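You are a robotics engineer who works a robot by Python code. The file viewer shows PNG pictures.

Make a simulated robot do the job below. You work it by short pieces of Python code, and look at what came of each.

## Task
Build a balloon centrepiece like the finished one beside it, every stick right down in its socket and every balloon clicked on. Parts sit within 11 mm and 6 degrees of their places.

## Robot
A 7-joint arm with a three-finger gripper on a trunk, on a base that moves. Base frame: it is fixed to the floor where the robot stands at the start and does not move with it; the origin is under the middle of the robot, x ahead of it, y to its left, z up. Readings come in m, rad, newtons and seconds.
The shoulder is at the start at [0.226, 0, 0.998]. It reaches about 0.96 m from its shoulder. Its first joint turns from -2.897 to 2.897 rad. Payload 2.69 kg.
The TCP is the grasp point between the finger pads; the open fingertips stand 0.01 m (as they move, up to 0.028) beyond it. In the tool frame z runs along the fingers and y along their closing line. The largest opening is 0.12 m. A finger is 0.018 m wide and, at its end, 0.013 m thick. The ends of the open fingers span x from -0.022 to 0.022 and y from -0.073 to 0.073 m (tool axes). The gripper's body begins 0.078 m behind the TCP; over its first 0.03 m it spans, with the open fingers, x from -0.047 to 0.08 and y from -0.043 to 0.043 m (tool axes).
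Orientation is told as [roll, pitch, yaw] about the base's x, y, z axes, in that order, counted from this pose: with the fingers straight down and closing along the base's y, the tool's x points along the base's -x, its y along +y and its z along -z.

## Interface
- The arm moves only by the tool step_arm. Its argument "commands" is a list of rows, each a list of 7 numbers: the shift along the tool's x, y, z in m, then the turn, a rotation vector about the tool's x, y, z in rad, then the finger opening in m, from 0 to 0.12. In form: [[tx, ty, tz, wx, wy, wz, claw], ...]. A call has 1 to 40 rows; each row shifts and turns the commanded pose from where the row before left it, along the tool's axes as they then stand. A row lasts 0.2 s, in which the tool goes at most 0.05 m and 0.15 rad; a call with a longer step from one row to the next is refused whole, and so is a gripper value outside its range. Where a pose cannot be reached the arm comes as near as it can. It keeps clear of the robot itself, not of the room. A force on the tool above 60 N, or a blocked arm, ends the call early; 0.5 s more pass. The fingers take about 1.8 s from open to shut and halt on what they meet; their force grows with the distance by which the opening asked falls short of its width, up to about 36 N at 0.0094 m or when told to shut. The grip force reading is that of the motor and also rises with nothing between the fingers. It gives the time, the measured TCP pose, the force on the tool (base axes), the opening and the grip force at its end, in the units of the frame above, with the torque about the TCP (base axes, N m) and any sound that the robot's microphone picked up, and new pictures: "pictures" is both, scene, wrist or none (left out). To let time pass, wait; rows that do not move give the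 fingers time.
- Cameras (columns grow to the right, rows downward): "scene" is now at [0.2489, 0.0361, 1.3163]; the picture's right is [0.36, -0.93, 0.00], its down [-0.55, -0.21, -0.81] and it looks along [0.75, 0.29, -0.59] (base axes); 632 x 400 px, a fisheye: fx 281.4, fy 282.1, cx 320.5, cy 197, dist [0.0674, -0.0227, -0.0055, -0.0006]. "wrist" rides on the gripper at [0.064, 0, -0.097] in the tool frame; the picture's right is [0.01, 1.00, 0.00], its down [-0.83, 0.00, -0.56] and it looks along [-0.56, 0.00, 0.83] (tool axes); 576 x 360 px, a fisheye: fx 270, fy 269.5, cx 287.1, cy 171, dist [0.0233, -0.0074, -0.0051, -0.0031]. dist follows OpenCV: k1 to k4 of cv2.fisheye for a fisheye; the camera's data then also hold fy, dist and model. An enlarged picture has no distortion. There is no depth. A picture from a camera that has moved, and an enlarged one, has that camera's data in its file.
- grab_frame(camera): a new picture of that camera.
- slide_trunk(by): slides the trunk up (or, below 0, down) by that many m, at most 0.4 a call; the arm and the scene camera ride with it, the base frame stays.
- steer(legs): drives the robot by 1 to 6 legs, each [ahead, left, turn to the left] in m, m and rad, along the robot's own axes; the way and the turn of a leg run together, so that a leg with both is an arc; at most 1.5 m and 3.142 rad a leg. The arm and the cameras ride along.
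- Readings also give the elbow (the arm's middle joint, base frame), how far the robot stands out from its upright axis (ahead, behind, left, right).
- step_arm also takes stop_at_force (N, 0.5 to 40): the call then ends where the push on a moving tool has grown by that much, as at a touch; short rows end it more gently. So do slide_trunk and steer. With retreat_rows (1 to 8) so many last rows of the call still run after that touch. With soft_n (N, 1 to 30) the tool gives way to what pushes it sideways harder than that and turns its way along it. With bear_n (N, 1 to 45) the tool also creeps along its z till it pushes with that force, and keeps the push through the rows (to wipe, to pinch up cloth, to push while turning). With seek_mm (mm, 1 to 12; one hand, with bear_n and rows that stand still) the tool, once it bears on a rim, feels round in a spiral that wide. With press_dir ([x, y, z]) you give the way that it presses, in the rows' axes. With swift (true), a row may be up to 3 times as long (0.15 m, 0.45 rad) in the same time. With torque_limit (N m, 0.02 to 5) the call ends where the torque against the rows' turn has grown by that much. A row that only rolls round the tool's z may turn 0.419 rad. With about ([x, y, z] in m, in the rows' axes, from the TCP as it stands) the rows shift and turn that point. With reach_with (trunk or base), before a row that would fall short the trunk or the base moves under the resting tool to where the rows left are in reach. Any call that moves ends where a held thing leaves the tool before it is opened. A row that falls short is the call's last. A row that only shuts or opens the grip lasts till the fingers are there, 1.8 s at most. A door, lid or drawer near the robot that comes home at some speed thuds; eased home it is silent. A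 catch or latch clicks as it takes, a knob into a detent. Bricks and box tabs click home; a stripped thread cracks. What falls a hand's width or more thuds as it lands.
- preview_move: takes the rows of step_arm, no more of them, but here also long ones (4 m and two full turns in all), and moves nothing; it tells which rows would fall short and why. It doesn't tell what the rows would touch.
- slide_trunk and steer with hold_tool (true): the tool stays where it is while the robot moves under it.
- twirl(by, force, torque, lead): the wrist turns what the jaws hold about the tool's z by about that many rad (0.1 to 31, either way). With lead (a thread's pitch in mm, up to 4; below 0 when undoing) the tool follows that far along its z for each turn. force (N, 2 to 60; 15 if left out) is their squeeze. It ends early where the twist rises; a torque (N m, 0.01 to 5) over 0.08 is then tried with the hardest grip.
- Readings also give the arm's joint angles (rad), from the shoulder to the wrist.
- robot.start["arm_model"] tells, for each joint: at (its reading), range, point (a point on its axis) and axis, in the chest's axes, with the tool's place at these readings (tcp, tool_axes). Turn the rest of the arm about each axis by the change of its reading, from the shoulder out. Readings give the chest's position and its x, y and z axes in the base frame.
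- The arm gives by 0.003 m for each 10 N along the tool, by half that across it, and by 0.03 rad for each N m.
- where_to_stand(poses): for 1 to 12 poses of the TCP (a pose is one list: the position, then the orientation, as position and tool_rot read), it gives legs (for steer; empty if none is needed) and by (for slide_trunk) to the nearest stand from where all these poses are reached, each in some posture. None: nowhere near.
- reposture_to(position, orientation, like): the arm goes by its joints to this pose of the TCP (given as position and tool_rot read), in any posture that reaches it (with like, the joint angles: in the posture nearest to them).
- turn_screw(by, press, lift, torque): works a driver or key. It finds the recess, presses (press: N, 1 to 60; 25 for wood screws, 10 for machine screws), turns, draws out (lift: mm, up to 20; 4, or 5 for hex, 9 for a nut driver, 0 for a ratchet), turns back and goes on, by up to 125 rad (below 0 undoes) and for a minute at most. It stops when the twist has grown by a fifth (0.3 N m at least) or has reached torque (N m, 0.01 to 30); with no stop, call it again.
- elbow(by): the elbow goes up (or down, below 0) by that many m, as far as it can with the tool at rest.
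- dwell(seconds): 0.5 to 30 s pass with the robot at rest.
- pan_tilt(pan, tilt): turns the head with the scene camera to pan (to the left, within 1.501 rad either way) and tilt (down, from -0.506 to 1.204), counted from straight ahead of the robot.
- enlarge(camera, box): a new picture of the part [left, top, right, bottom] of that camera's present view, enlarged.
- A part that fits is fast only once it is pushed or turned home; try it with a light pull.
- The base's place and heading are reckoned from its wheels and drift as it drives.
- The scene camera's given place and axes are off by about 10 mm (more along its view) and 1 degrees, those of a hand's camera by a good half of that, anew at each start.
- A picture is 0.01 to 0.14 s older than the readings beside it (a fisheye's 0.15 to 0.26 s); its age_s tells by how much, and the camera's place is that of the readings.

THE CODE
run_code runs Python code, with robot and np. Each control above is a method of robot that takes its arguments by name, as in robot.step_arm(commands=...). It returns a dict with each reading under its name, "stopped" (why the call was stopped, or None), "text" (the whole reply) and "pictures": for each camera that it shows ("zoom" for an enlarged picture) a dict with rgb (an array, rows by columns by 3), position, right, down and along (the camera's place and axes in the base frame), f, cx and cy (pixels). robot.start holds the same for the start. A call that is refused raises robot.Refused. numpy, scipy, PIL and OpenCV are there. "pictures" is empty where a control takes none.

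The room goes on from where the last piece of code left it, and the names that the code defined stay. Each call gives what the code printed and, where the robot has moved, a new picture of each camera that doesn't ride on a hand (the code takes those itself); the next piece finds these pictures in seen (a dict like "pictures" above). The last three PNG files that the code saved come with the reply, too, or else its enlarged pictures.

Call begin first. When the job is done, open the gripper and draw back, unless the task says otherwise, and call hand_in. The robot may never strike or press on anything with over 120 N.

Request:
begin()

```text
The code runs in /workdir/runs/start0.
time: 0.0
position: [0.3303, 0.4692, 1.0345]
tool_rot: [0.001, 0.0, 0.0]
force: [-0.1, 0.0, 0.3]
wrist_torque: [-0.01, 0.0, -0.02]
opening: 0.12
grip_force: 0.0
joint angles: [-0.457, 1.983, -1.241, 1.6, -1.129, 1.859, -0.949]
elbow: [0.5053, 0.1739, 1.1523]
trunk travel left (down, up): [-0.575, 0.038]
robot x, y, heading: [-0.0001, 0.0016, 0.001]
stands out: [0.576, 0.306, 0.551, 0.306]
chest position: [0.1262, -0.0001, 0.9981]
chest axes: [[1.0, 0.0, 0.0], [0.0, 1.0, 0.0], [0.0, 0.0, 1.0]]
head pan, tilt: [0.37, 0.63]
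at 0 s; pictures: scene
```

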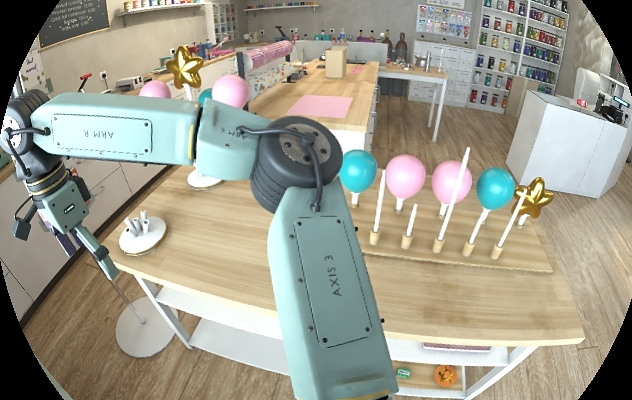

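```python
import json
s=robot.start
for k,v in s.items():
    if k not in('pictures','text'): print(k,v)
print({k:{a:b for a,b in v.items() if a!='rgb'} for k,v in s['pictures'].items()})
r=robot.grab_frame(camera='wrist')
print(r.keys()); print({k:{a:b for a,b in v.items() if a!='rgb'} for k,v in r['pictures'].items()})
from PIL import Image
Image.fromarray(r['pictures']['wrist']['rgb']).save('w.png')
r=robot.enlarge(camera='scene',box=[320,120,580,290])
Image.fromarray(r['pictures']['zoom']['rgb']).save('z.png')
print({k:{a:b for a,b in v.items() if a!='rgb'} for k,v in r['pictures'].items()})
r=robot.enlarge(camera='scene',box=[90,30,290,280])
Image.fromarray(r['pictures']['zoom']['rgb']).save('z2.png')
```

```text
stopped None
time 0.0
position [0.3303, 0.4692, 1.0345]
tool_rot [0.001, 0.0, 0.0]
force [-0.1, 0.0, 0.3]
wrist_torque [-0.01, 0.0, -0.02]
opening 0.12
grip_force 0.0
joint angles [-0.457, 1.983, -1.241, 1.6, -1.129, 1.859, -0.949]
elbow [0.5053, 0.1739, 1.1523]
trunk travel left (down, up) [-0.575, 0.038]
robot x, y, heading [-0.0001, 0.0016, 0.001]
stands out [0.576, 0.306, 0.551, 0.306]
chest position [0.1262, -0.0001, 0.9981]
chest axes [[1.0, 0.0, 0.0], [0.0, 1.0, 0.0], [0.0, 0.0, 1.0]]
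head pan, tilt [0.37, 0.63]
arm_model {'at': [-0.45728, 1.98234, -1.24093, 1.60117, -1.12993, 1.85912, -0.94911], 'range': [[-2.86234, 2.86234], [-1.15192, 2.16421], [-2.56563, 2.56563], [0.03491, 2.56563], [-2.86234, 2.86234], [-2.00713, 2.00713], [-3.00197, 3.00197]], 'point': [[0.1, 0.0, 0.1], [0.1, 0.0, 0.0], [0.1888, 0.0437, 0.0432], [0.3772, 0.1736, 0.1545], [0.3413, 0.2785, 0.2017], [0.2045, 0.4692, 0.2714], [0.2045, 0.4692, 0.2014]], 'axis': [[0.0, 0.0, -1.0], [0.4415, -0.8973, 0.0], [0.8223, 0.4047, 0.4001], [-0.1966, -0.4578, 0.8671], [-0.5587, 0.779, 0.2847], [-0.8126, -0.5829, 0.0003], [-0.0004, 0.0001, -1.0]], 'slides': [False, False, False, False, False, False, False], 'tcp': [0.2044, 0.4692, 0.036], 'tool_axes': [[-1.0, -0.0005, 0.0004], [-0.0005, 1.0, 0.0001], [-0.0004, 0.0001, -1.0]]}
{'scene': {'position': array([0.2489, 0.0361, 1.3163]), 'right': array([ 0.3621, -0.9321,  0.    ]), 'down': array([-0.5491, -0.2133, -0.8081]), 'along': array([ 0.7533,  0.2926, -0.589 ]), 'f': 281.4, 'cx': 320.5, 'cy': 197.0, 'fy': 282.1, 'dist': array([ 0.0674, -0.0227, -0.0055, -0.0006]), 'model': 'fisheye', 'age_s': 0.176}, 'wrist': {'position': array([0.2682, 0.4683, 1.1306]), 'right': array([-5.6e-03,  1.0e+00,  9.0e-04]), 'down': array([0.8328, 0.0041, 0.5536]), 'along': array([ 0.5536,  0.0039, -0.8328]), 'f': 270.0, 'cx': 287.1, 'cy': 171.0, 'fy': 269.5, 'dist': array([ 0.0233, -0.0074, -0.0051, -0.0031]), 'model': 'fisheye', 'age_s': 0.233}}
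dict_keys(['stopped', 'text', 'taken', 'pictures'])
{'wrist': {'position': array([0.2682, 0.4683, 1.1306]), 'right': array([-5.6e-03,  1.0e+00,  9.0e-04]), 'down': array([0.8328, 0.0041, 0.5536]), 'along': array([ 0.5536,  0.0039, -0.8328]), 'f': 270.0, 'cx': 287.1, 'cy': 171.0, 'fy': 269.5, 'dist': array([ 0.0233, -0.0074, -0.0051, -0.0031]), 'model': 'fisheye', 'age_s': 0.233}}
{'zoom': {'position': array([0.2489, 0.0361, 1.3163]), 'right': array([ 0.3621, -0.9321,  0.    ]), 'down': array([-0.5491, -0.2133, -0.8081]), 'along': array([ 0.7533,  0.2926, -0.589 ]), 'f': 485.8, 'cx': 0.7, 'cy': 294.9, 'age_s': 0.176}}
at 0 s; pictures: w.png, z.png, z2.png
```

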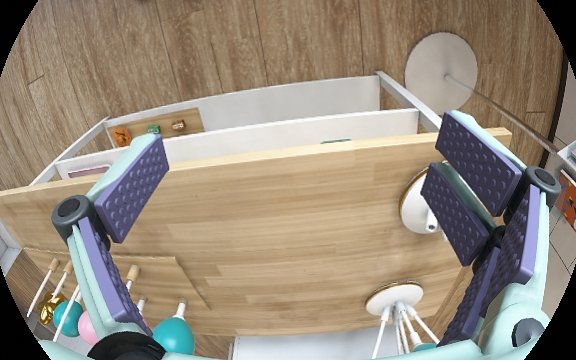

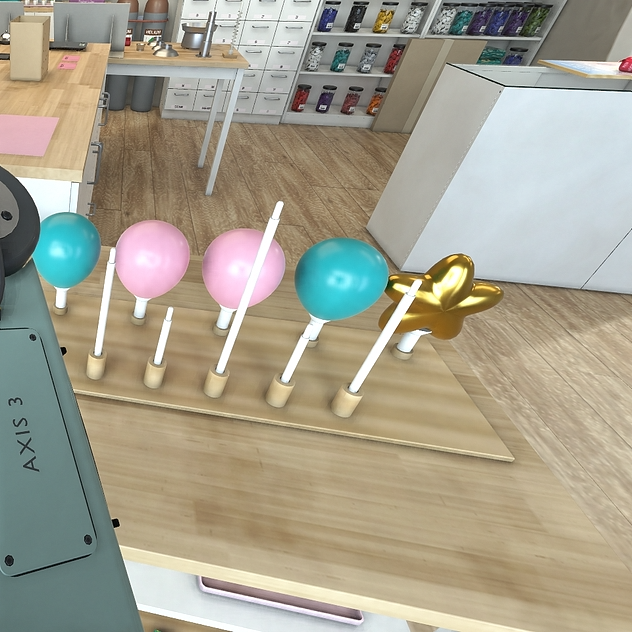

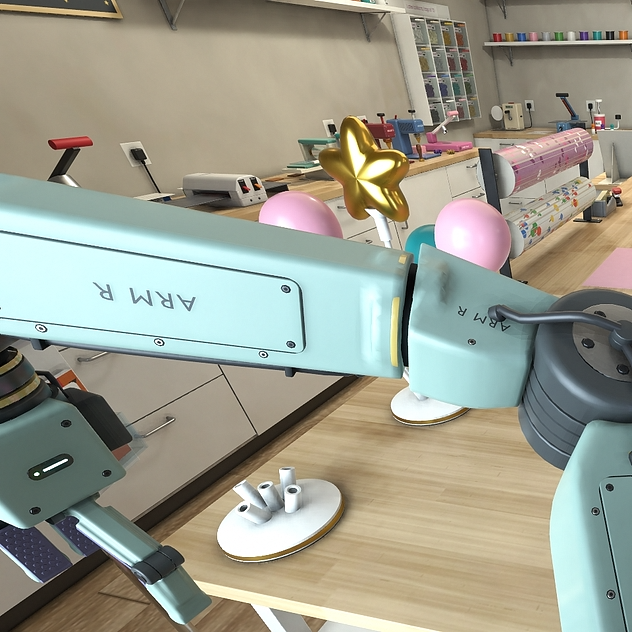

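```python
import numpy as np, cv2
from PIL import Image, ImageDraw
from scipy.spatial.transform import Rotation as Rot
np.set_printoptions(precision=4,suppress=True,linewidth=160)
R0=np.diag([-1.,1,-1])
def rpy2R(rpy): return Rot.from_euler('xyz',rpy).as_matrix()@R0
def R2rpy(R): return Rot.from_matrix(R@R0.T).as_euler('xyz')
def camR(c): return np.array([c['right'],c['down'],c['along']],float).T
def ray(c,u,v):
    x=(u-c['cx'])/c['f']; y=(v-c['cy'])/c.get('fy',c['f'])
    if c.get('model')=='fisheye':
        td=np.hypot(x,y); k=c['dist']; t=td
        for _ in range(20):
            f=t*(1+k[0]*t**2+k[1]*t**4+k[2]*t**6+k[3]*t**8)-td
            df=1+3*k[0]*t**2+5*k[1]*t**4+7*k[2]*t**6+9*k[3]*t**8
            t-=f/df
        d=np.array([x/max(td,1e-9)*np.sin(t),y/max(td,1e-9)*np.sin(t),np.cos(t)])
    else:
        d=np.array([x,y,1.]); d/=np.linalg.norm(d)
    d=camR(c)@d
    return np.array(c['position'],float),d/np.linalg.norm(d)
def proj(c,P):
    p=np.linalg.solve(camR(c),np.array(P,float)-np.array(c['position']))
    if c.get('model')=='fisheye':
        r=np.hypot(p[0],p[1]); t=np.arctan2(r,p[2]); k=c['dist']
        td=t*(1+k[0]*t**2+k[1]*t**4+k[2]*t**6+k[3]*t**8)
        x,y=p[0]/max(r,1e-9)*td,p[1]/max(r,1e-9)*td
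    else: x,y=p[0]/p[2],p[1]/p[2]
    return np.array([x*c['f']+c['cx'],y*c.get('fy',c['f'])+c['cy']])
def tri(rays):
    A=np.zeros((3,3));b=np.zeros(3)
    for o,d in rays:
        M=np.eye(3)-np.outer(d,d);A+=M;b+=M@o
    P=np.linalg.solve(A,b)
    return P,[round(float(np.linalg.norm(np.cross(P-o,d))),4) for o,d in rays]
def onz(c,u,v,z):
    o,d=ray(c,u,v); return o+d*(z-o[2])/d[2]
sc=robot.start['pictures']['scene']; wc=robot.start['pictures']['wrist']
print(tri([ray(sc,108,256),ray(wc,511,131)]))
print(tri([ray(sc,205,177),ray(wc,394,298)]))
print(tri([ray(sc,374,233),ray(wc,134,268)]))
print(tri([ray(sc,497,251),ray(wc,54,260)]))
```

```text
(array([0.6031, 1.4117, 0.3165]), [0.0005, 0.0005])
(array([0.8926, 0.7526, 0.7894]), [0.0059, 0.0059])
(array([0.7939, 0.096 , 0.7973]), [0.0123, 0.0123])
(array([ 0.8382, -0.2466,  0.7964]), [0.0114, 0.0114])
at 0 s; pictures: none, as the robot has not moved
```

```python
for p in [(108,256),(583,341),(550,270),(143,238),(205,180)]:
    print(p,onz(sc,*p,0.76))
for p in [(511,131),(0,192),(425,205),(394,300),(175,257)]:
    print(p,onz(wc,*p,0.76))
am=robot.start['arm_model']
def fk(q,chest=None,chR=None):
    T=np.eye(4); pts=[]
    for i in range(7):
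        p=np.array(am['point'][i]);a=np.array(am['axis'][i]);a/=np.linalg.norm(a)
        pts.append((T@np.r_[p,1])[:3])
        Ri=Rot.from_rotvec(a*(q[i]-am['at'][i])).as_matrix()
        Ti=np.eye(4);Ti[:3,:3]=Ri;Ti[:3,3]=p-Ri@p
        T=T@Ti
    tcp=(T@np.r_[am['tcp'],1])[:3]; R=T[:3,:3]@np.array(am['tool_axes']).T
    pts=np.array(pts)
    if chest is not None:
        C=np.array(chR).T
        tcp=chest+C@tcp;R=C@R;pts=chest+pts@C.T
    return tcp,R,pts
print(fk(np.zeros(7)))
r=robot.preview_move(commands=[[0,-0.9,0,0,0,0,0.12]])
print(r)
```

```text
(108, 256) [0.4463 0.8018 0.76  ]
(583, 341) [ 0.631  -0.5167  0.76  ]
(550, 270) [ 0.8658 -0.4485  0.76  ]
(143, 238) [0.5602 0.7477 0.76  ]
(205, 180) [0.9026 0.7677 0.76  ]
(511, 131) [0.4204 0.8976 0.76  ]
(0, 192) [ 0.5953 -0.3978  0.76  ]
(425, 205) [0.5946 0.745  0.76  ]
(394, 300) [0.9715 0.7885 0.76  ]
(175, 257) [0.759 0.208 0.76 ]
(array([ 0.0999,  0.0001, -0.9554]), array([[-1.    ,  0.0003,  0.    ],
       [ 0.0003,  1.    ,  0.    ],
       [-0.    ,  0.    , -1.    ]]), array([[ 0.1   ,  0.    ,  0.1   ],
       [ 0.1   ,  0.    ,  0.    ],
       [ 0.1   ,  0.    , -0.108 ],
       [ 0.1353,  0.    , -0.36  ],
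       [ 0.1   ,  0.0001, -0.4752],
       [ 0.0999,  0.0001, -0.72  ],
       [ 0.1   ,  0.0001, -0.79  ]]))
{'stopped': None, 'text': "would fall short: row 1 (row 1: the arm would meet the robot's body; short by 0.47 m and 0.0 rad; another posture of the arm reaches the last pose; with reach_with the robot looks for a place from which the rows are in reach)", 'would fall short': "row 1 (row 1: the arm would meet the robot's body; short by 0.47 m and 0.0 rad; another posture of the arm reaches the last pose; with reach_with the robot looks for a place from which the rows are in reach)", 'pictures': {}}
at 0 s; pictures: scene
```

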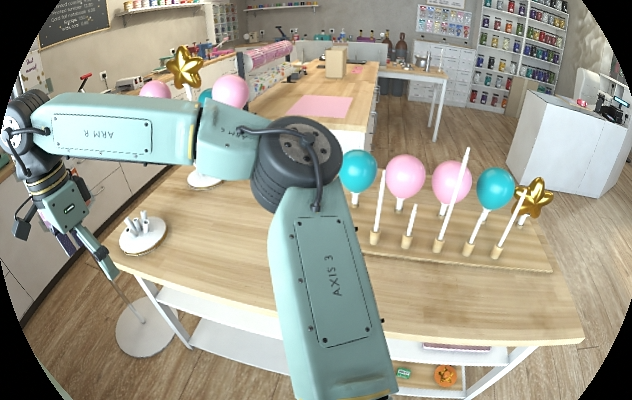

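```python
r=robot.elbow(by=-0.2); print(r['text'])
r=robot.pan_tilt(pan=0.8,tilt=0.45); print(r['text'])
```

```text
time: 0.9
position: [0.3302, 0.4691, 1.0346]
tool_rot: [0.002, 0.001, 0.0]
force: [-0.2, -0.6, -0.6]
wrist_torque: [0.01, -0.02, 0.0]
opening: 0.12
grip_force: 0.1
joint angles: [-0.524, 1.833, -1.105, 1.602, -1.265, 2.009, -0.885]
elbow: [0.5106, 0.1992, 1.104]
out of reach, approached as far as the arm can: row 1
trunk travel left (down, up): [-0.575, 0.038]
robot x, y, heading: [-0.0001, 0.0016, 0.001]
stands out: [0.575, 0.306, 0.551, 0.306]
chest position: [0.1262, -0.0002, 0.9984]
chest axes: [[1.0, 0.0, 0.0], [0.0, 1.0, 0.0001], [0.0, -0.0001, 1.0]]
head pan, tilt: [0.37, 0.63]
time: 2.2
position: [0.3303, 0.4692, 1.0345]
tool_rot: [0.001, 0.0, 0.0]
force: [-0.6, -0.2, -0.1]
wrist_torque: [-0.02, -0.02, 0.03]
opening: 0.12
grip_force: 0.0
joint angles: [-0.524, 1.833, -1.107, 1.602, -1.264, 2.009, -0.887]
elbow: [0.509, 0.1986, 1.1053]
trunk travel left (down, up): [-0.575, 0.038]
robot x, y, heading: [-0.0001, 0.0016, 0.001]
stands out: [0.574, 0.306, 0.551, 0.306]
chest position: [0.1262, -0.0001, 0.9983]
chest axes: [[1.0, 0.0, 0.0], [0.0, 1.0, 0.0], [0.0, 0.0, 1.0]]
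head pan, tilt: [0.801, 0.45]
at 2 s; pictures: scene
```

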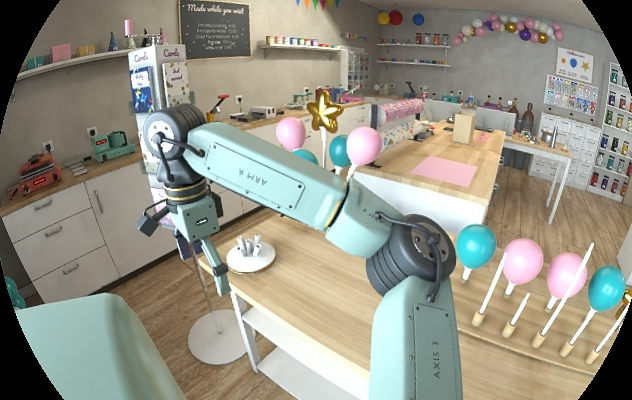

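```python
from scipy.optimize import least_squares
lim=np.array(am['range'])
ST={'r':r}
def upd(r):
    if 'position' in r: ST['r']=r
    return r
def cur():
    r=ST['r']; return np.array(r['position']),rpy2R(r['tool_rot'])
def curq(): return np.array(ST['r']['joint angles'])
def chest(): return np.array(ST['r']['chest position']),np.array(ST['r']['chest axes'])
def ik(P,R,q0,ch=None,w=0.01):
    c,C=ch if ch is not None else chest()
    def f(q):
        t,Rq,_=fk(q,c,C)
        return np.r_[(t-P)*3,Rot.from_matrix(Rq@R.T).as_rotvec(),w*(q-q0)]
    s=least_squares(f,np.clip(q0,lim[:,0]+1e-3,lim[:,1]-1e-3),bounds=(lim[:,0],lim[:,1]))
    t,Rq,pts=fk(s.x,c,C)
    return s.x,np.linalg.norm(t-P),np.linalg.norm(Rot.from_matrix(Rq@R.T).as_rotvec()),pts
def toolR(yaw,pitch=0,up=True,roll=0):
    # z along heading yaw, pitched down by pitch; camera (tool +x) up or down
    z=np.array([np.cos(yaw)*np.cos(pitch),np.sin(yaw)*np.cos(pitch),-np.sin(pitch)])
    x=np.array([np.cos(yaw)*np.sin(pitch),np.sin(yaw)*np.sin(pitch),np.cos(pitch)])*(1 if up else -1)
    return np.array([x,np.cross(z,x),z]).T@Rot.from_rotvec([0,0,roll]).as_matrix()
rng=np.random.default_rng(0)
def iks(P,R,n=30,ch=None):
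    out=[]
    for i in range(n):
        q0=rng.uniform(lim[:,0],lim[:,1])
        q,e,a,pts=ik(np.array(P),R,q0,ch,w=0.001)
        if e<0.002 and a<0.01: out.append((q,pts))
    return out
for q,pts in sorted(iks([0.5,0.5,0.98],toolR(0.8,0.0),40),key=lambda a:a[1][3][2]):
    print(q.round(2),'elbow',pts[3].round(2),'margin',np.min(np.r_[q-lim[:,0],lim[:,1]-q]).round(2))
```

```text
[-1.41  0.36  0.17  2.33 -0.5  -1.13 -2.98] elbow [0.26 0.16 0.67] margin 0.02
[-1.46  0.36  0.23  2.33 -0.5  -1.13 -3.  ] elbow [0.25 0.16 0.67] margin 0.0
[ 2.42 -0.41  2.57  2.33 -0.48 -1.26 -2.74] elbow [0.34 0.13 0.68] margin 0.0
[ 2.42 -0.41  2.57  2.33  2.67  1.26  0.4 ] elbow [0.34 0.13 0.68] margin 0.0
[ 2.42 -0.41  2.57  2.33  2.67  1.26  0.4 ] elbow [0.34 0.13 0.68] margin 0.0
[ 1.28 -0.44 -2.47  2.33  2.65  1.04 -0.03] elbow [0.2  0.18 0.68] margin 0.1
[-2.02  0.51  0.86  2.33 -0.48 -0.99  3.  ] elbow [0.16 0.19 0.7 ] margin 0.0
[ 2.86 -0.68  2.03  2.33 -0.4  -1.41 -2.41] elbow [0.45 0.1  0.73] margin 0.0
[-2.29  0.79  1.22  2.33 -0.4  -0.86  2.64] elbow [0.08 0.22 0.75] margin 0.24
[-0.18  0.85 -1.26  2.33  2.8   1.47  0.9 ] elbow [0.49 0.08 0.77] margin 0.07
[-2.34  0.91  1.31  2.33 -0.34 -0.81  2.47] elbow [0.05 0.23 0.79] margin 0.24
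[-0.14  0.97 -1.34  2.33 -0.3  -1.51 -2.13] elbow [0.52 0.08 0.8 ] margin 0.24
[-0.13  1.03 -1.38  2.33  2.86  1.53  1.07] elbow [0.53 0.07 0.82] margin 0.0
[ 0.76 -1.04 -1.76  2.33  2.86  0.77 -0.83] elbow [0.02 0.24 0.82] margin 0.0
[-2.38  1.04  1.38  2.33 -0.28 -0.77  2.3 ] elbow [0.02 0.24 0.82] margin 0.24
[ 0.74 -1.15 -1.7   2.33 -0.21 -0.74  2.15] elbow [0.01 0.25 0.85] margin 0.01
[ 0.74 -1.15 -1.7   2.33 -0.21 -0.74  2.14] elbow [0.01 0.25 0.86] margin 0.0
[ 0.74 -1.15 -1.7   2.33 -0.21 -0.74  2.14] elbow [0.01 0.25 0.86] margin 0.0
[ 0.74 -1.15 -1.7   2.33 -0.21 -0.74  2.14] elbow [0.01 0.25 0.86] margin 0.0
[-2.41  1.61  1.64  2.33  0.11 -0.72  1.45] elbow [-0.02  0.27  1.01] margin 0.24
[-2.41  1.63  1.65  2.33  0.13 -0.72  1.42] elbow [-0.02  0.27  1.02] margin 0.24
[-2.38  1.87  1.76  2.33 -2.86  0.77 -2.07] elbow [-0.    0.26  1.1 ] margin 0.0
[-2.38  1.87  1.76  2.33 -2.86  0.77 -2.07] elbow [-0.    0.26  1.1 ] margin 0.0
[-2.28  2.16  1.94  2.33  0.42 -0.88  0.68] elbow [0.05 0.25 1.19] margin 0.0
[-2.28  2.16  1.94  2.33  0.42 -0.88  0.68] elbow [0.05 0.25 1.19] margin 0.0
[-0.22  2.16 -1.94  2.33  0.24 -1.55 -0.93] elbow [0.52 0.1  1.19] margin 0.0
at 2 s; pictures: none, as the robot has not moved
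```

```python
def rows_to(P,R,op,P0=None,Rs=None,step=0.04,astep=0.12,nmin=1):
    if P0 is None: P0,Rs=cur()
    P=np.array(P,float)
    rv=Rot.from_matrix(Rs.T@R).as_rotvec()
    n=int(max(nmin,np.ceil(np.linalg.norm(P-P0)/step),np.ceil(np.linalg.norm(rv)/astep)))
    rows=[];Rc=Rs.copy();dR=Rot.from_rotvec(rv/n).as_matrix()
    for i in range(n):
        rows.append([*map(float,Rc.T@((P-P0)/n)),*map(float,rv/n),float(op)]);Rc=Rc@dR
    return rows
def brief(r):
    ks=['stopped','position','tool_rot','force','wrist_torque','opening','grip_force','joint angles','elbow']
    known=set(ks+['text','pictures','time','trunk travel left (down, up)','robot x, y, heading','stands out','chest position','chest axes','head pan, tilt'])
    print(' | '.join(f"{k}:{r[k]}" for k in ks if k in r and r[k] is not None),{k:v for k,v in r.items() if k not in known})
def save(c,name): Image.fromarray(c['rgb']).save(name)
def zoom(cam,box,name=None):
    c=robot.enlarge(camera=cam,box=[int(b) for b in box])['pictures']['zoom']
    if name: save(c,name)
    return c
P,R=cur()
rows=rows_to([0.28,0.52,0.74],R,0.12)
print(robot.preview_move(commands=rows)['text'])
r=upd(robot.step_arm(commands=rows));brief(r)
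```

```text
every row is in reach
position:[0.2792, 0.5203, 0.7384] | tool_rot:[-0.001, 0.0, 0.0] | force:[-0.4, -0.4, 1.0] | wrist_torque:[0.0, 0.0, 0.01] | opening:0.12 | grip_force:0.0 | joint angles:[-0.611, 1.566, -1.628, 1.717, -1.583, 1.515, -0.813] | elbow:[0.5001, 0.2345, 0.9963] {"joints allow a turn about the tool's z of": [3.84, -2.094]}
at 4 s; pictures: scene
```

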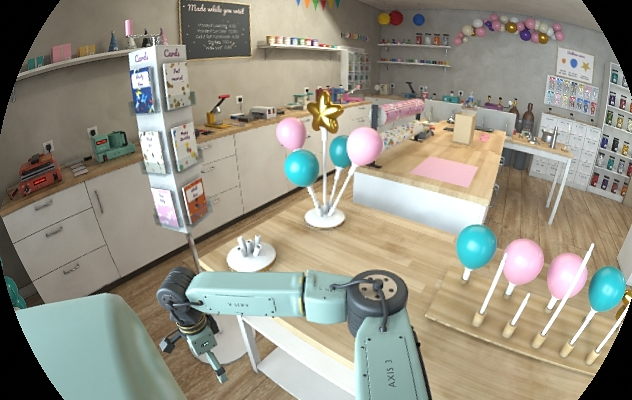

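```python
V={}
V['s0']=seen['scene']
V['m0']=zoom('scene',[250,85,400,235],'a.png')
V['mb0']=zoom('scene',[295,175,355,235],'b.png')
V['b0']=zoom('scene',[221,222,281,282],'c.png')
```

```text
at 4 s; pictures: a.png, b.png, c.png
```

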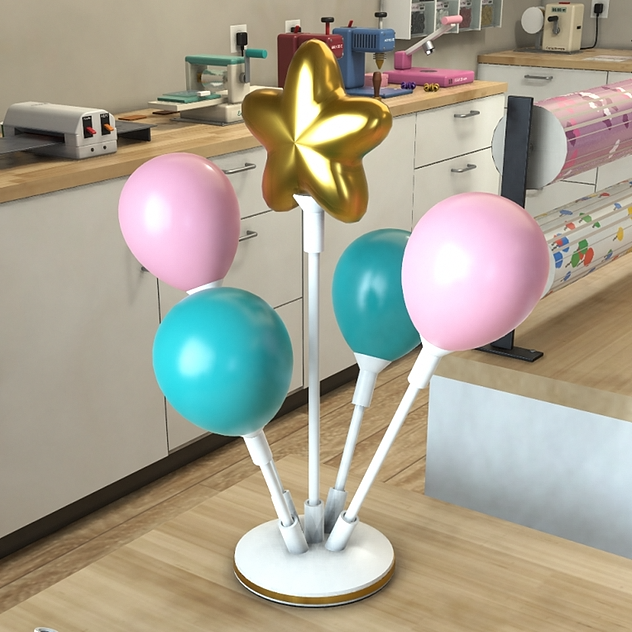

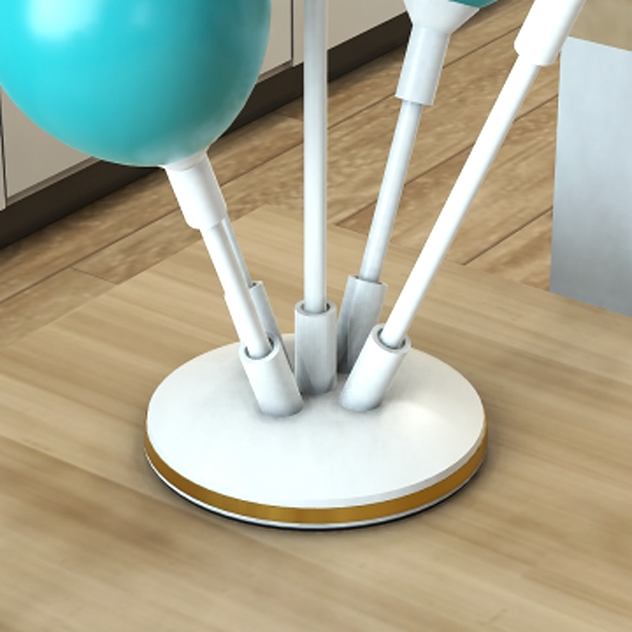

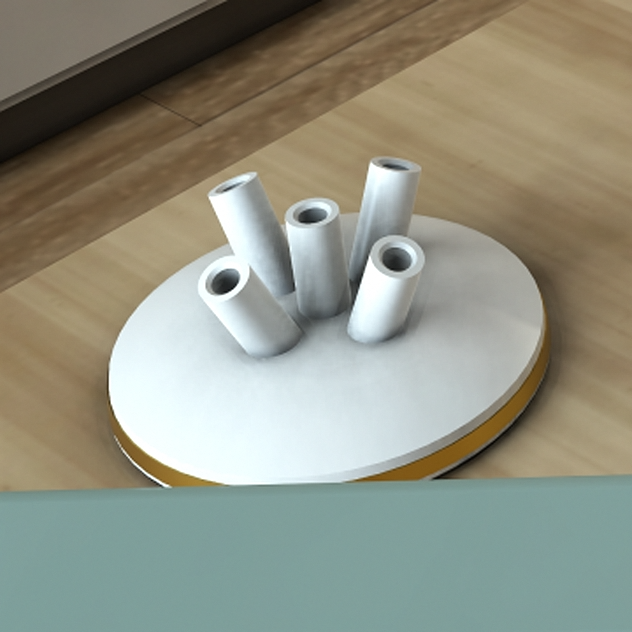

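```python
print('card stand foot',onz(V['s0'],222,337,0.02))
r=upd(robot.pan_tilt(pan=-0.1,tilt=0.55))
V['s1']=r['pictures']['scene']
V['r1']=zoom('scene',[190,130,330,270],'a.png')
V['r2']=zoom('scene',[290,130,430,270],'b.png')
```

```text
card stand foot [0.4832 1.1275 0.02  ]
at 6 s; pictures: scene, a.png, b.png
```

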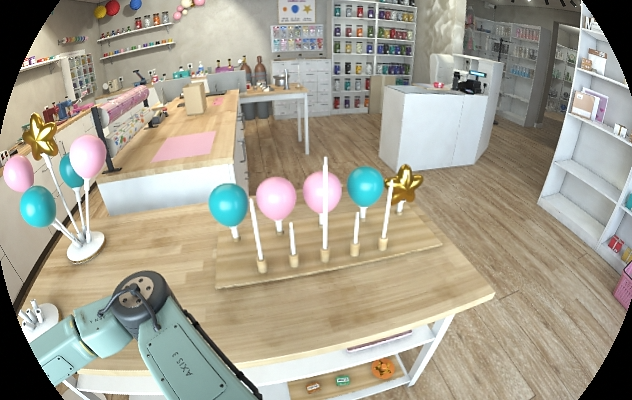

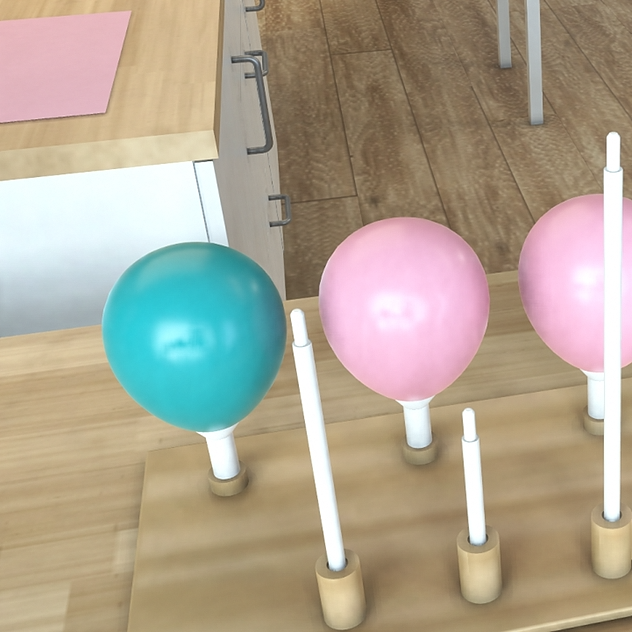

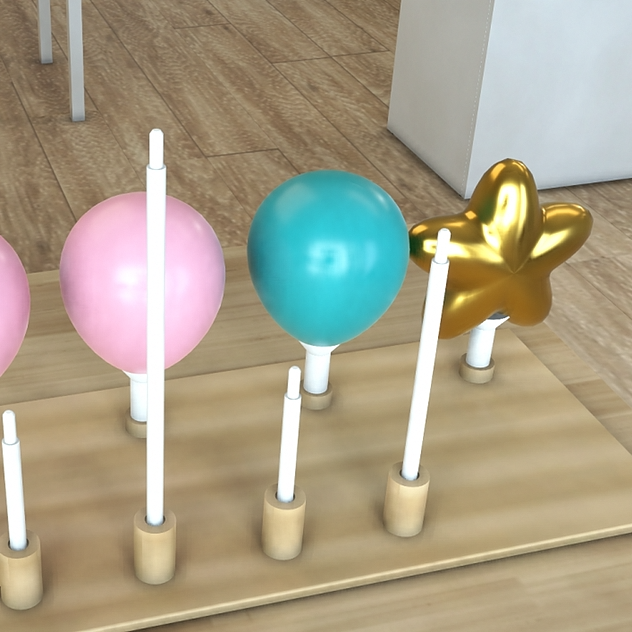

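```python
P,R=cur()
r=upd(robot.step_arm(commands=rows_to([0.33,0.45,1.0],R,0.12)));brief(r)
r=upd(robot.steer(legs=[[0.04,0.2,0.0],[0,0,0.14]]));print(r['text'])
r=upd(robot.pan_tilt(pan=0.5,tilt=0.6))
```

```text
position:[0.3296, 0.4484, 1.0002] | tool_rot:[0.002, 0.001, 0.0] | force:[0.1, -0.3, 0.3] | wrist_torque:[-0.01, -0.01, -0.01] | opening:0.12 | grip_force:0.1 | joint angles:[-0.408, 1.888, -1.206, 1.738, -1.18, 1.854, -0.88] | elbow:[0.5213, 0.1629, 1.1232] {"joints allow a turn about the tool's z of": [4.014, -2.094]}
time: 10.6
position: [0.3037, 0.6903, 1.0007]
tool_rot: [0.001, 0.0, 0.137]
force: [0.5, 0.4, 0.6]
wrist_torque: [-0.01, 0.01, 0.0]
opening: 0.12
grip_force: 0.0
joint angles: [-0.41, 1.89, -1.208, 1.737, -1.182, 1.855, -0.88]
elbow: [0.5348, 0.4373, 1.1234]
trunk travel left (down, up): [-0.574, 0.039]
robot x, y, heading: [0.0336, 0.1995, 0.136]
stands out: [0.594, 0.306, 0.531, 0.306]
chest position: [0.1635, 0.2176, 0.9969]
chest axes: [[0.9905, 0.1375, -0.0001], [-0.1375, 0.9905, 0.0001], [0.0001, 0.0, 1.0]]
head pan, tilt: [-0.098, 0.55]
at 12 s; pictures: scene
```

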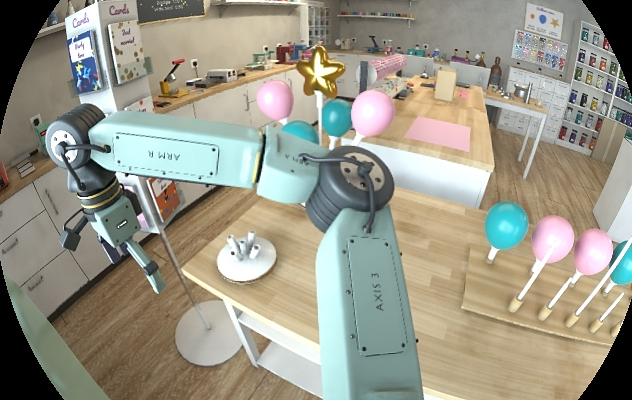

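```python
def go(P,R,op=None,step=0.04,astep=0.12,show=True,pre=True,**kw):
    if op is None: op=ST.get('op',0.12)
    ST['op']=op
    rows=rows_to(P,R,op,step=step,astep=astep)
    if pre:
        t=robot.preview_move(commands=rows[:40])['text']
        if not t.startswith('every row'): raise RuntimeError(t)
    for i in range(0,len(rows),40):
        r=upd(robot.step_arm(commands=rows[i:i+40],**kw))
        if r['stopped']: break
    if show: brief(r)
    return r
def settle(t=0.5):
    return upd(robot.dwell(seconds=t))
def snap(name,T,half=48,cam='wrist',file=None):
    full=robot.grab_frame(camera=cam)['pictures'][cam]
    u,v=proj(full,T); H,W=full['rgb'].shape[:2]
    u=np.clip(u,half,W-half);v=np.clip(v,half,H-half)
    c=zoom(cam,[u-half,v-half,u+half,v+half],file)
    c['tcp']=cur();c['cam']=cam; full['tcp']=cur();full['cam']=cam
    V[name]=c;V[name+'_f']=full
    return c
B0=np.array([0.565,0.745,0.80])
settle()
c=snap('bA',B0,40,file='a.png');print({k:v for k,v in c.items() if k!='rgb'})
go([0.5,0.73,0.93],rpy2R([0,0,0.14]));settle()
c=snap('bB',B0,55,file='b.png');save(V['bB_f'],'c.png')
```

```text
{'position': array([0.2408, 0.6812, 1.096 ]), 'right': array([-0.1437,  0.9897,  0.0006]), 'down': array([0.8232, 0.1191, 0.5552]), 'along': array([ 0.5494,  0.0803, -0.8318]), 'f': 1788.0, 'cx': 217.2, 'cy': -179.9, 'age_s': 0.228, 'tcp': (array([0.3034, 0.6905, 1.0007]), array([[-0.9906, -0.1366, -0.0001],
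       [-0.1366,  0.9906,  0.001 ],
       [ 0.    ,  0.001 , -1.    ]])), 'cam': 'wrist'}
position:[0.5025, 0.729, 0.9298] | tool_rot:[-0.001, 0.003, 0.141] | force:[-1.0, 1.0, -0.1] | wrist_torque:[-0.01, 0.0, -0.01] | opening:0.12 | grip_force:0.1 | joint angles:[-0.22, 1.791, -1.374, 1.484, -1.36, 1.782, -1.396] | elbow:[0.5804, 0.3835, 1.0842] {"joints allow a turn about the tool's z of": [4.538, -1.571]}
at 15 s; pictures: scene, a.png, b.png, c.png
```

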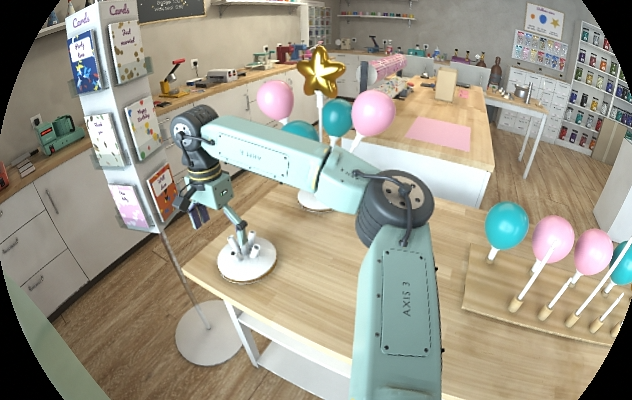

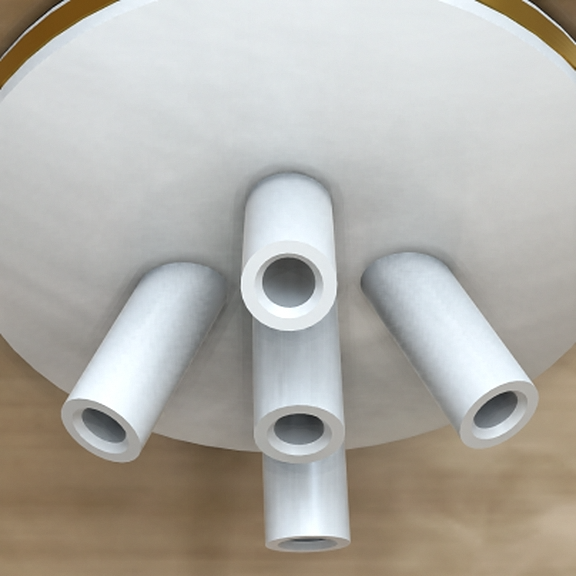

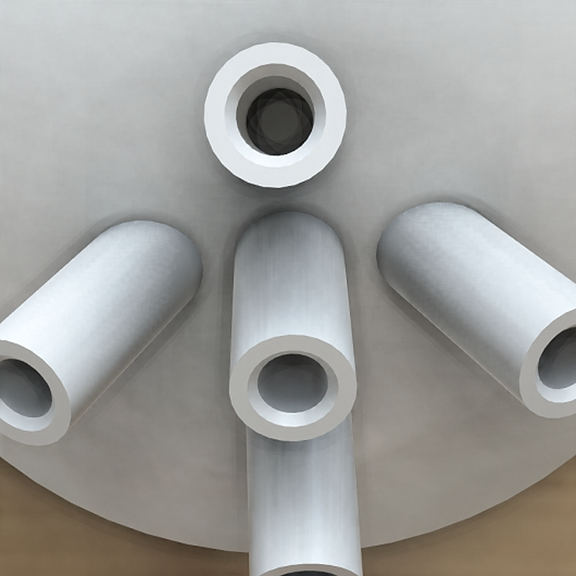

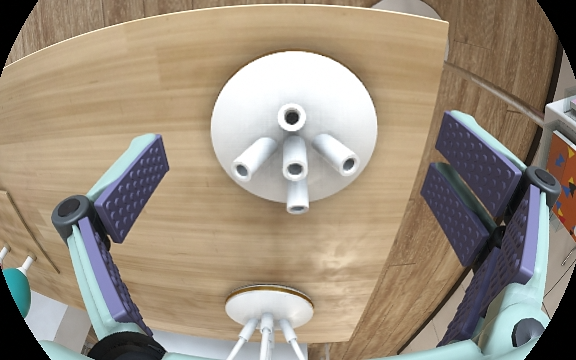

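```python
Bc,e=tri([ray(V['bA'],299,434),ray(V['bB'],293,387)]);print(Bc,e)
B0=Bc-[0,0,0.01]
snap('bB',B0,75)
def look(T,yaw,pitch_cam,dist,up=False):
    # tool pose so that the wrist camera looks at T from dist, along heading yaw, pitched down pitch_cam
    off=np.arctan2(0.56,0.83)
    R=toolR(yaw,pitch_cam+(off if not up else -off),up=up)
    d=np.array([np.cos(yaw)*np.cos(pitch_cam),np.sin(yaw)*np.cos(pitch_cam),-np.sin(pitch_cam)])
    return np.array(T)-d*dist-R@np.array([0.064,0,-0.097]),R
for nm,(yw,pc,ds),fn in [('bC',(0.14,1.35,0.24),'a.png'),('bD',(1.2,1.0,0.25),'b.png'),('bE',(-0.5,1.0,0.25),'c.png')]:
    P,R=look(B0,yw,pc,ds);print(P,R2rpy(R))
    try: go(P,R)
    except RuntimeError as ex: print(ex);continue
    settle();snap(nm,B0,75,file=fn)
```

```text
[0.5482 0.7423 0.8574] [0.0009, 0.0009]
[0.5202 0.7383 0.9679] [0.     0.3727 0.14  ]
position:[0.52, 0.7395, 0.9684] | tool_rot:[-0.001, 0.378, 0.144] | force:[0.0, 0.6, 0.4] | wrist_torque:[0.03, -0.01, -0.03] | opening:0.12 | grip_force:0.0 | joint angles:[-0.288, 1.81, -1.396, 1.089, -1.042, 1.874, -1.621] | elbow:[0.5634, 0.4074, 1.0889] {"joints allow a turn about the tool's z of": [4.887, -1.396]}
[0.5217 0.674  0.9593] [-0.      0.0227  1.2   ]
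position:[0.522, 0.6734, 0.9595] | tool_rot:[-0.005, 0.022, 1.197] | force:[-0.3, 0.0, -0.4] | wrist_torque:[0.03, 0.01, -0.01] | opening:0.12 | grip_force:0.0 | joint angles:[-0.068, 1.855, -1.339, 1.593, -1.265, 1.808, -2.47] | elbow:[0.5909, 0.3371, 1.1081] {"joints allow a turn about the tool's z of": [5.585, -0.524]}
[0.4839 0.7774 0.9593] [ 0.      0.0227 -0.5   ]
position:[0.4824, 0.7783, 0.9584] | tool_rot:[0.002, 0.028, -0.499] | force:[0.2, -0.1, -0.1] | wrist_torque:[0.0, -0.02, 0.02] | opening:0.12 | grip_force:0.0 | joint angles:[-0.363, 1.986, -1.581, 1.272, -1.148, 1.662, -0.848] | elbow:[0.5362, 0.4202, 1.1383] {"joints allow a turn about the tool's z of": [3.84, -2.094]}
at 23 s; pictures: scene, a.png, b.png, c.png
```

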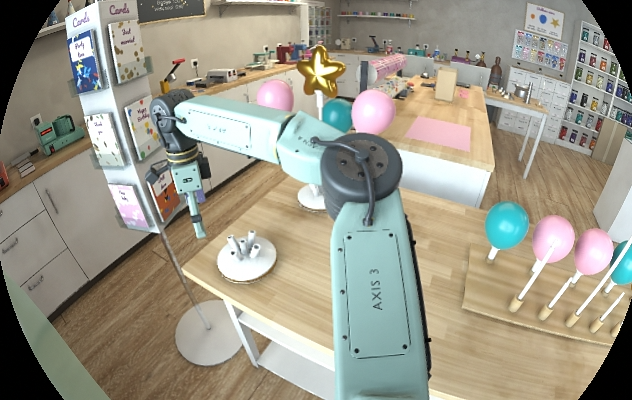

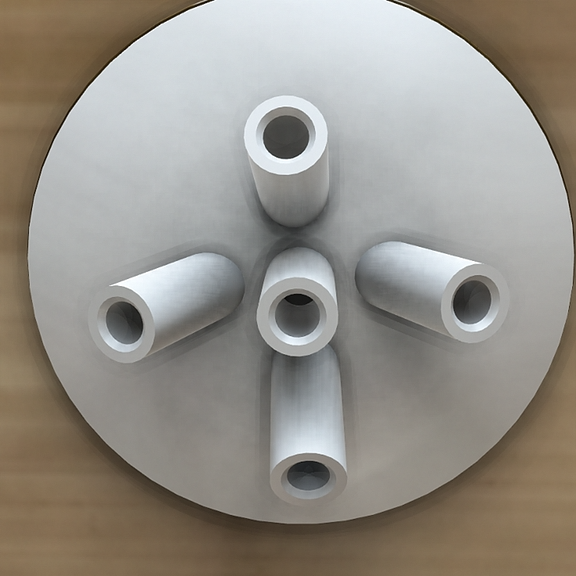

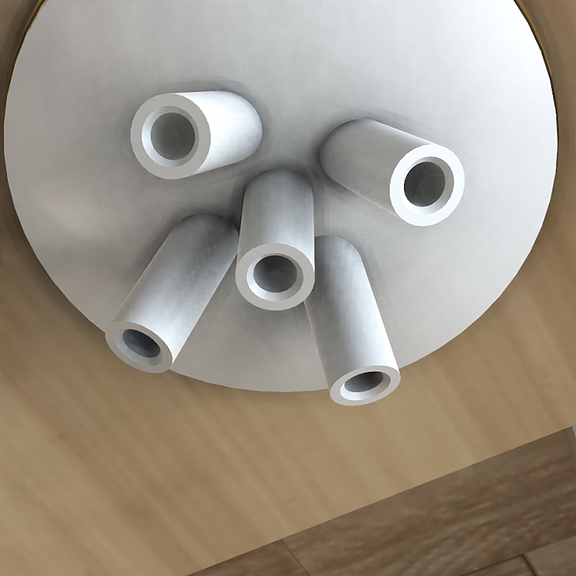

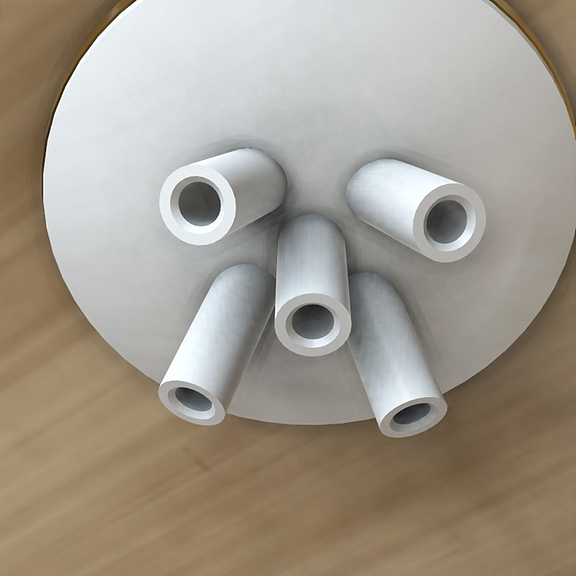

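```python
obs={'bA':dict(F=(289,285),C=(299,434),R=(100,430),L=(499,415),K=(308,544)),
'bC':dict(F=(286,135),C=(297,317),R=(119,323),L=(476,302),K=(308,479)),
'bD':dict(R=(171,136),F=(427,185),C=(275,276),K=(139,347),L=(365,385)),
'bE':dict(F=(197,203),L=(449,222),C=(313,324),R=(193,402),K=(412,415))}
CAL={'wrist':np.zeros(6),'scene':np.zeros(6)}
def orth(M):
    U,_,Vt=np.linalg.svd(M);return U@Vt
def cc(c,d=None):
    if isinstance(c,str): c=V[c]
    if d is None: d=CAL[c.get('cam','scene')]
    Rc=orth(camR(c)); o=dict(c)
    o['position']=np.array(c['position'])+Rc@d[:3]
    Rn=Rc@Rot.from_rotvec(d[3:]).as_matrix()
    o['right'],o['down'],o['along']=Rn.T
    return o
keys=list('CFKLR')
def bundle(obs,keys,x0=None):
    X0=np.array([tri([ray(V[n],*o[k]) for n,o in obs.items() if k in o])[0] for k in keys]).ravel()
    def f(x):
        d=x[:6];X=x[6:].reshape(-1,3);res=[]
        for n,o in obs.items():
            c=cc(n,d)
            for k,p in o.items():
                Pk=X[keys.index(k)]
                res+=list((proj(c,Pk)-p)/c['f']*np.linalg.norm(Pk-c['position'])/0.0003)
        return np.r_[res,d[:3]/0.004,d[3:]/0.008]
    s=least_squares(f,np.r_[np.zeros(6),X0],x_scale=0.001)
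    cov=np.linalg.inv(s.jac.T@s.jac)
    print('cal',s.x[:6],'sd',np.sqrt(np.diag(cov))[:9],'rms mm',np.sqrt(np.mean(s.fun[:-6]**2))*0.3)
    return s.x[:6],dict(zip(keys,s.x[6:].reshape(-1,3))),s
d,M,s=bundle(obs,keys)
for k in keys: print(k,M[k],M[k]-M['C'],np.degrees(np.arctan2(*(M[k]-M['C'])[1::-1])))
print((s.fun[:-6]*0.3).reshape(4,-1).round(2))
for n in ['bA','bB','bC','bD','bE']:
    P,R=V[n]['tcp'];print(R.T@(V[n]['position']-P),Rot.from_matrix(R.T@orth(camR(V[n]))).as_rotvec())
```

```text
cal [-0.0085  0.0027  0.0076  0.0049  0.0042  0.0107] sd [0.0009 0.0008 0.0017 0.0033 0.0036 0.0041 0.0003 0.0002 0.0006] rms mm 0.4848785570866487
C [0.557  0.7362 0.8493] [0. 0. 0.] 0.0
F [0.5153 0.7277 0.8466] [-0.0417 -0.0085 -0.0027] -168.45757181197115
K [0.5982 0.7449 0.8464] [ 0.0412  0.0087 -0.0029] 11.88687937238159
L [0.5481 0.7776 0.8473] [-0.0089  0.0414 -0.002 ] 102.15958932186417
R [0.5656 0.6948 0.8457] [ 0.0086 -0.0414 -0.0036] -78.21118690493095
[[ 0.19 -0.1  -0.02  0.02 -0.19  0.07  0.19 -0.07 -0.32  0.03]
 [-1.16 -0.19 -1.02 -0.1  -0.55  0.35 -1.31 -0.04 -0.89 -0.11]
 [ 0.39  0.19  0.39  0.17  0.29  0.28  0.36  0.33  0.37  0.37]
 [ 0.86  0.01  0.69 -0.18  0.68 -0.28  0.24 -0.44  0.78 -0.31]]
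[ 0.0633 -0.0006 -0.0953] [-0.462  -0.4592  1.5142]
[ 0.0638 -0.0004 -0.0967] [-0.4618 -0.4596  1.5169]
[ 0.0633  0.0013 -0.096 ] [-0.4626 -0.4604  1.5156]
[ 0.064  -0.0002 -0.0962] [-0.4656 -0.4589  1.516 ]
[ 0.0635 -0.0006 -0.0974] [-0.4638 -0.4622  1.5184]
at 23 s; pictures: none, as the robot has not moved
```

```python
ref=V['bE']
def shift(c1,c2):
    a=cv2.cvtColor(c1['rgb'],cv2.COLOR_RGB2GRAY).astype(np.float32);b=cv2.cvtColor(c2['rgb'],cv2.COLOR_RGB2GRAY).astype(np.float32)
    t=a[280:370,265:360];m=cv2.matchTemplate(b,t,cv2.TM_CCOEFF_NORMED);_,_,_,l=cv2.minMaxLoc(m)
    return np.array([l[0]-265+313,l[1]-280+324])
for i,row in enumerate([[0,0,0],[0,0,0],[0,0.005,0],[0,-0.005,0],[0.005,0,0],[-0.005,0,0],[0,0,0]]):
    r=upd(robot.step_arm(commands=[row+[0,0,0,0.12]])); p1=r['position']
    r=settle(); c=snap('t',B0,75)
    P,R=cur()
    print(row,p1,r['position'],r['tool_rot'],'cam',c['position'],R.T@(c['position']-P),'pix err',shift(ref,c)-proj(cc(c,d),M['C']),r['chest position'])
save(c,'a.png')
```

```text
[0, 0, 0] [0.4826, 0.778, 0.9585] [0.4826, 0.7779, 0.9584] [0.003, 0.029, -0.494] cam [0.4288 0.806  1.0576] [ 0.0635 -0.0005 -0.0974] pix err [-3.5517 -0.1041] [0.1624, 0.2174, 0.9974]
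[0, 0, 0] [0.4826, 0.7779, 0.9585] [0.4826, 0.7779, 0.9585] [0.003, 0.029, -0.494] cam [0.4288 0.806  1.0576] [ 0.0635 -0.0005 -0.0973] pix err [-3.552  -0.0373] [0.1624, 0.2174, 0.9974]
[0, 0.005, 0] [0.4858, 0.7822, 0.9596] [0.4857, 0.7823, 0.9595] [0.003, 0.029, -0.494] cam [0.4307 0.8106 1.0577] [ 0.0647 -0.0009 -0.0964] pix err [-2.4943 -1.6028] [0.1624, 0.2174, 0.9974]
[0, -0.005, 0] [0.4833, 0.7786, 0.9589] [0.4835, 0.7785, 0.9591] [0.003, 0.029, -0.494] cam [0.4293 0.8069 1.0578] [ 0.064  -0.0004 -0.0969] pix err [ 1.0182 -1.9772] [0.1624, 0.2174, 0.9974]
[0.005, 0, 0] [0.4788, 0.78, 0.9585] [0.479, 0.7799, 0.9586] [0.003, 0.029, -0.494] cam [0.426  0.8077 1.058 ] [ 0.0627 -0.0004 -0.0976] pix err [-4.3847  2.7568] [0.1624, 0.2174, 0.9974]
[-0.005, 0, 0] [0.4831, 0.7779, 0.9588] [0.4831, 0.7779, 0.9589] [0.003, 0.029, -0.494] cam [0.4289 0.8059 1.058 ] [ 0.0638 -0.0008 -0.0973] pix err [-1.2761 -0.0822] [0.1624, 0.2174, 0.9974]
[0, 0, 0] [0.4832, 0.7779, 0.9589] [0.4832, 0.7779, 0.9589] [0.003, 0.029, -0.494] cam [0.429  0.8059 1.058 ] [ 0.0638 -0.0008 -0.0973] pix err [-1.2187 -0.7616] [0.1624, 0.2174, 0.9974]
at 30 s; pictures: scene, a.png
```

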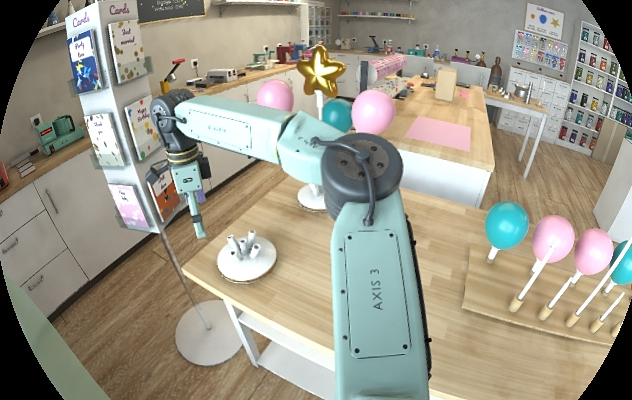

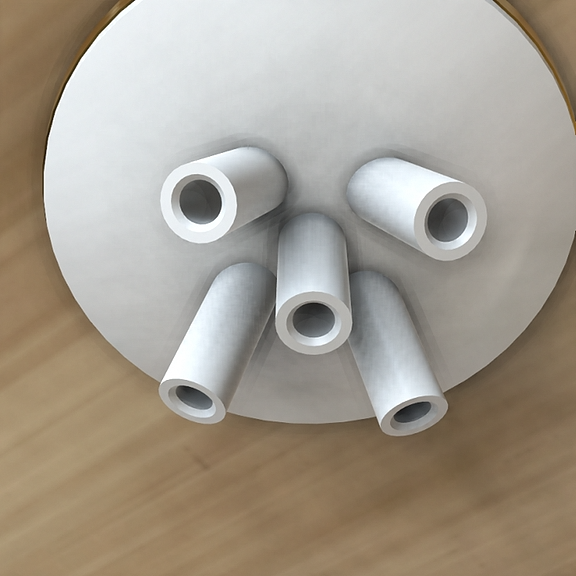

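```python
ST['cmd']=(np.array([0.4831,0.7781,0.9588]),rpy2R([0.001,0.026,-0.497]))
def integ(P,R,rows):
    P=P.copy();R=R.copy()
    for w in rows:
        P=P+R@np.array(w[:3]);R=R@Rot.from_rotvec(w[3:6]).as_matrix()
    return P,R
LOG=[]
def step(rows,show=True,**kw):
    r=upd(robot.step_arm(commands=rows,**kw))
    special=any(k in kw for k in('soft_n','bear_n','seek_mm'))
    odd=[k for k in r if 'reach' in k]
    if r['stopped'] or special or odd: ST['cmd']=cur()
    else: ST['cmd']=integ(*ST['cmd'],rows)
    ST['op']=rows[-1][6]
    P,R=cur();dP=P-ST['cmd'][0];dR=Rot.from_matrix(R@ST['cmd'][1].T).as_rotvec();LOG.append((dP,dR))
    if show: brief(r);print('   meas-cmd mm',(dP*1000).round(1),'rad',dR.round(3))
    return r
def go(P,R=None,op=None,st=0.04,astep=0.12,show=True,pre=True,**kw):
    if op is None: op=ST.get('op',0.12)
    if R is None: R=ST['cmd'][1]
    rows=rows_to(P,R,op,*ST['cmd'],step=st,astep=astep)
    if pre:
        t=robot.preview_move(commands=rows[:40])['text']
        if not t.startswith('every row'): raise RuntimeError(t)
    for i in range(0,len(rows),40):
        r=step(rows[i:i+40],show=show,**kw)
        if r['stopped']: break
    return r
Mc=np.array([0.87,0.76,1.0])
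for nm,(yw,pc,ds),fn in [('mA',(0.2,0.25,0.45),'a.png'),('mB',(1.1,0.25,0.45),'b.png')]:
    P,R=look(Mc,yw,pc,ds);print(P,R2rpy(R))
    q,e,a,pts=ik(P,R,curq());print(q,e,a,pts[3],pts[5])
    print(robot.preview_move(commands=rows_to(P,R,0.12,*ST['cmd']))['text'])
```

```text
[0.5527 0.6957 1.0814] [ 0.     -0.7273  0.2   ]
[-0.1034  2.1642 -1.361   1.7176 -1.6716  1.8238 -1.4181] 2.5465109542226375e-05 8.59429744833484e-05 [0.539  0.3351 1.2048] [0.3994 0.6647 1.2573]
every row is in reach
[0.7232 0.4715 1.0814] [-0.     -0.7273  1.1   ]
[ 0.7178  1.6115 -0.8762  1.8862 -1.483   1.5088 -2.8848] 7.221228302765439e-05 0.0002554506244751211 [0.5765 0.0573 1.0346] [0.6521 0.3322 1.2573]
every row is in reach
at 30 s; pictures: scene
```

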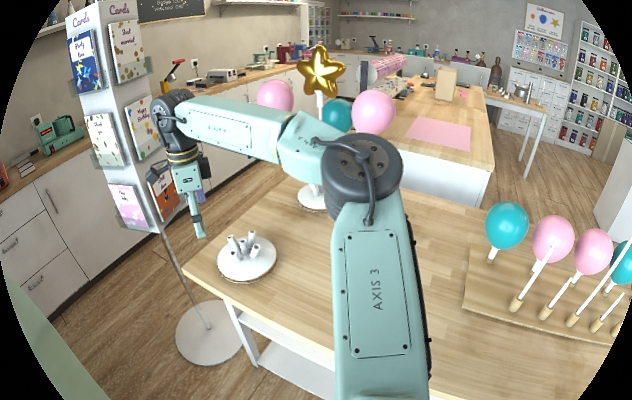

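```python
for nm,(yw,pc,ds),fn in [('mA',(0.3,0.25,0.45),'a.png'),('mB',(1.1,0.25,0.45),'b.png')]:
    P,R=look(Mc,yw,pc,ds)
    go(P,R);settle();snap(nm,Mc,150,file=fn)
    snap(nm+'b',[0.87,0.76,0.9],60)
    snap(nm+'s',[0.87,0.76,1.17],60)
save(V['mB_f'],'c.png')
```

```text
position:[0.5612, 0.6622, 1.0816] | tool_rot:[0.007, -0.729, 0.301] | force:[-0.1, 0.7, -1.5] | wrist_torque:[0.01, -0.03, -0.01] | opening:0.12 | grip_force:0.0 | joint angles:[0.038, 2.096, -1.229, 1.857, -1.702, 1.813, -1.497] | elbow:[0.5617, 0.2946, 1.1908] {"joints allow a turn about the tool's z of": [4.538, -1.396]}
   meas-cmd mm [ 0.5 -2.1  0.2] rad [ 0.006 -0.     0.006]
position:[0.7229, 0.4704, 1.082] | tool_rot:[0.002, -0.73, 1.101] | force:[-1.0, -0.6, -1.2] | wrist_torque:[-0.01, 0.03, 0.03] | opening:0.12 | grip_force:0.1 | joint angles:[0.698, 1.588, -0.845, 1.883, -1.499, 1.545, -2.885] | elbow:[0.583, 0.0624, 1.0235] {"joints allow a turn about the tool's z of": [6.109, 0.0]}
   meas-cmd mm [-0.3 -1.1  0.6] rad [0.003 0.    0.002]
at 35 s; pictures: scene, a.png, b.png, c.png
```

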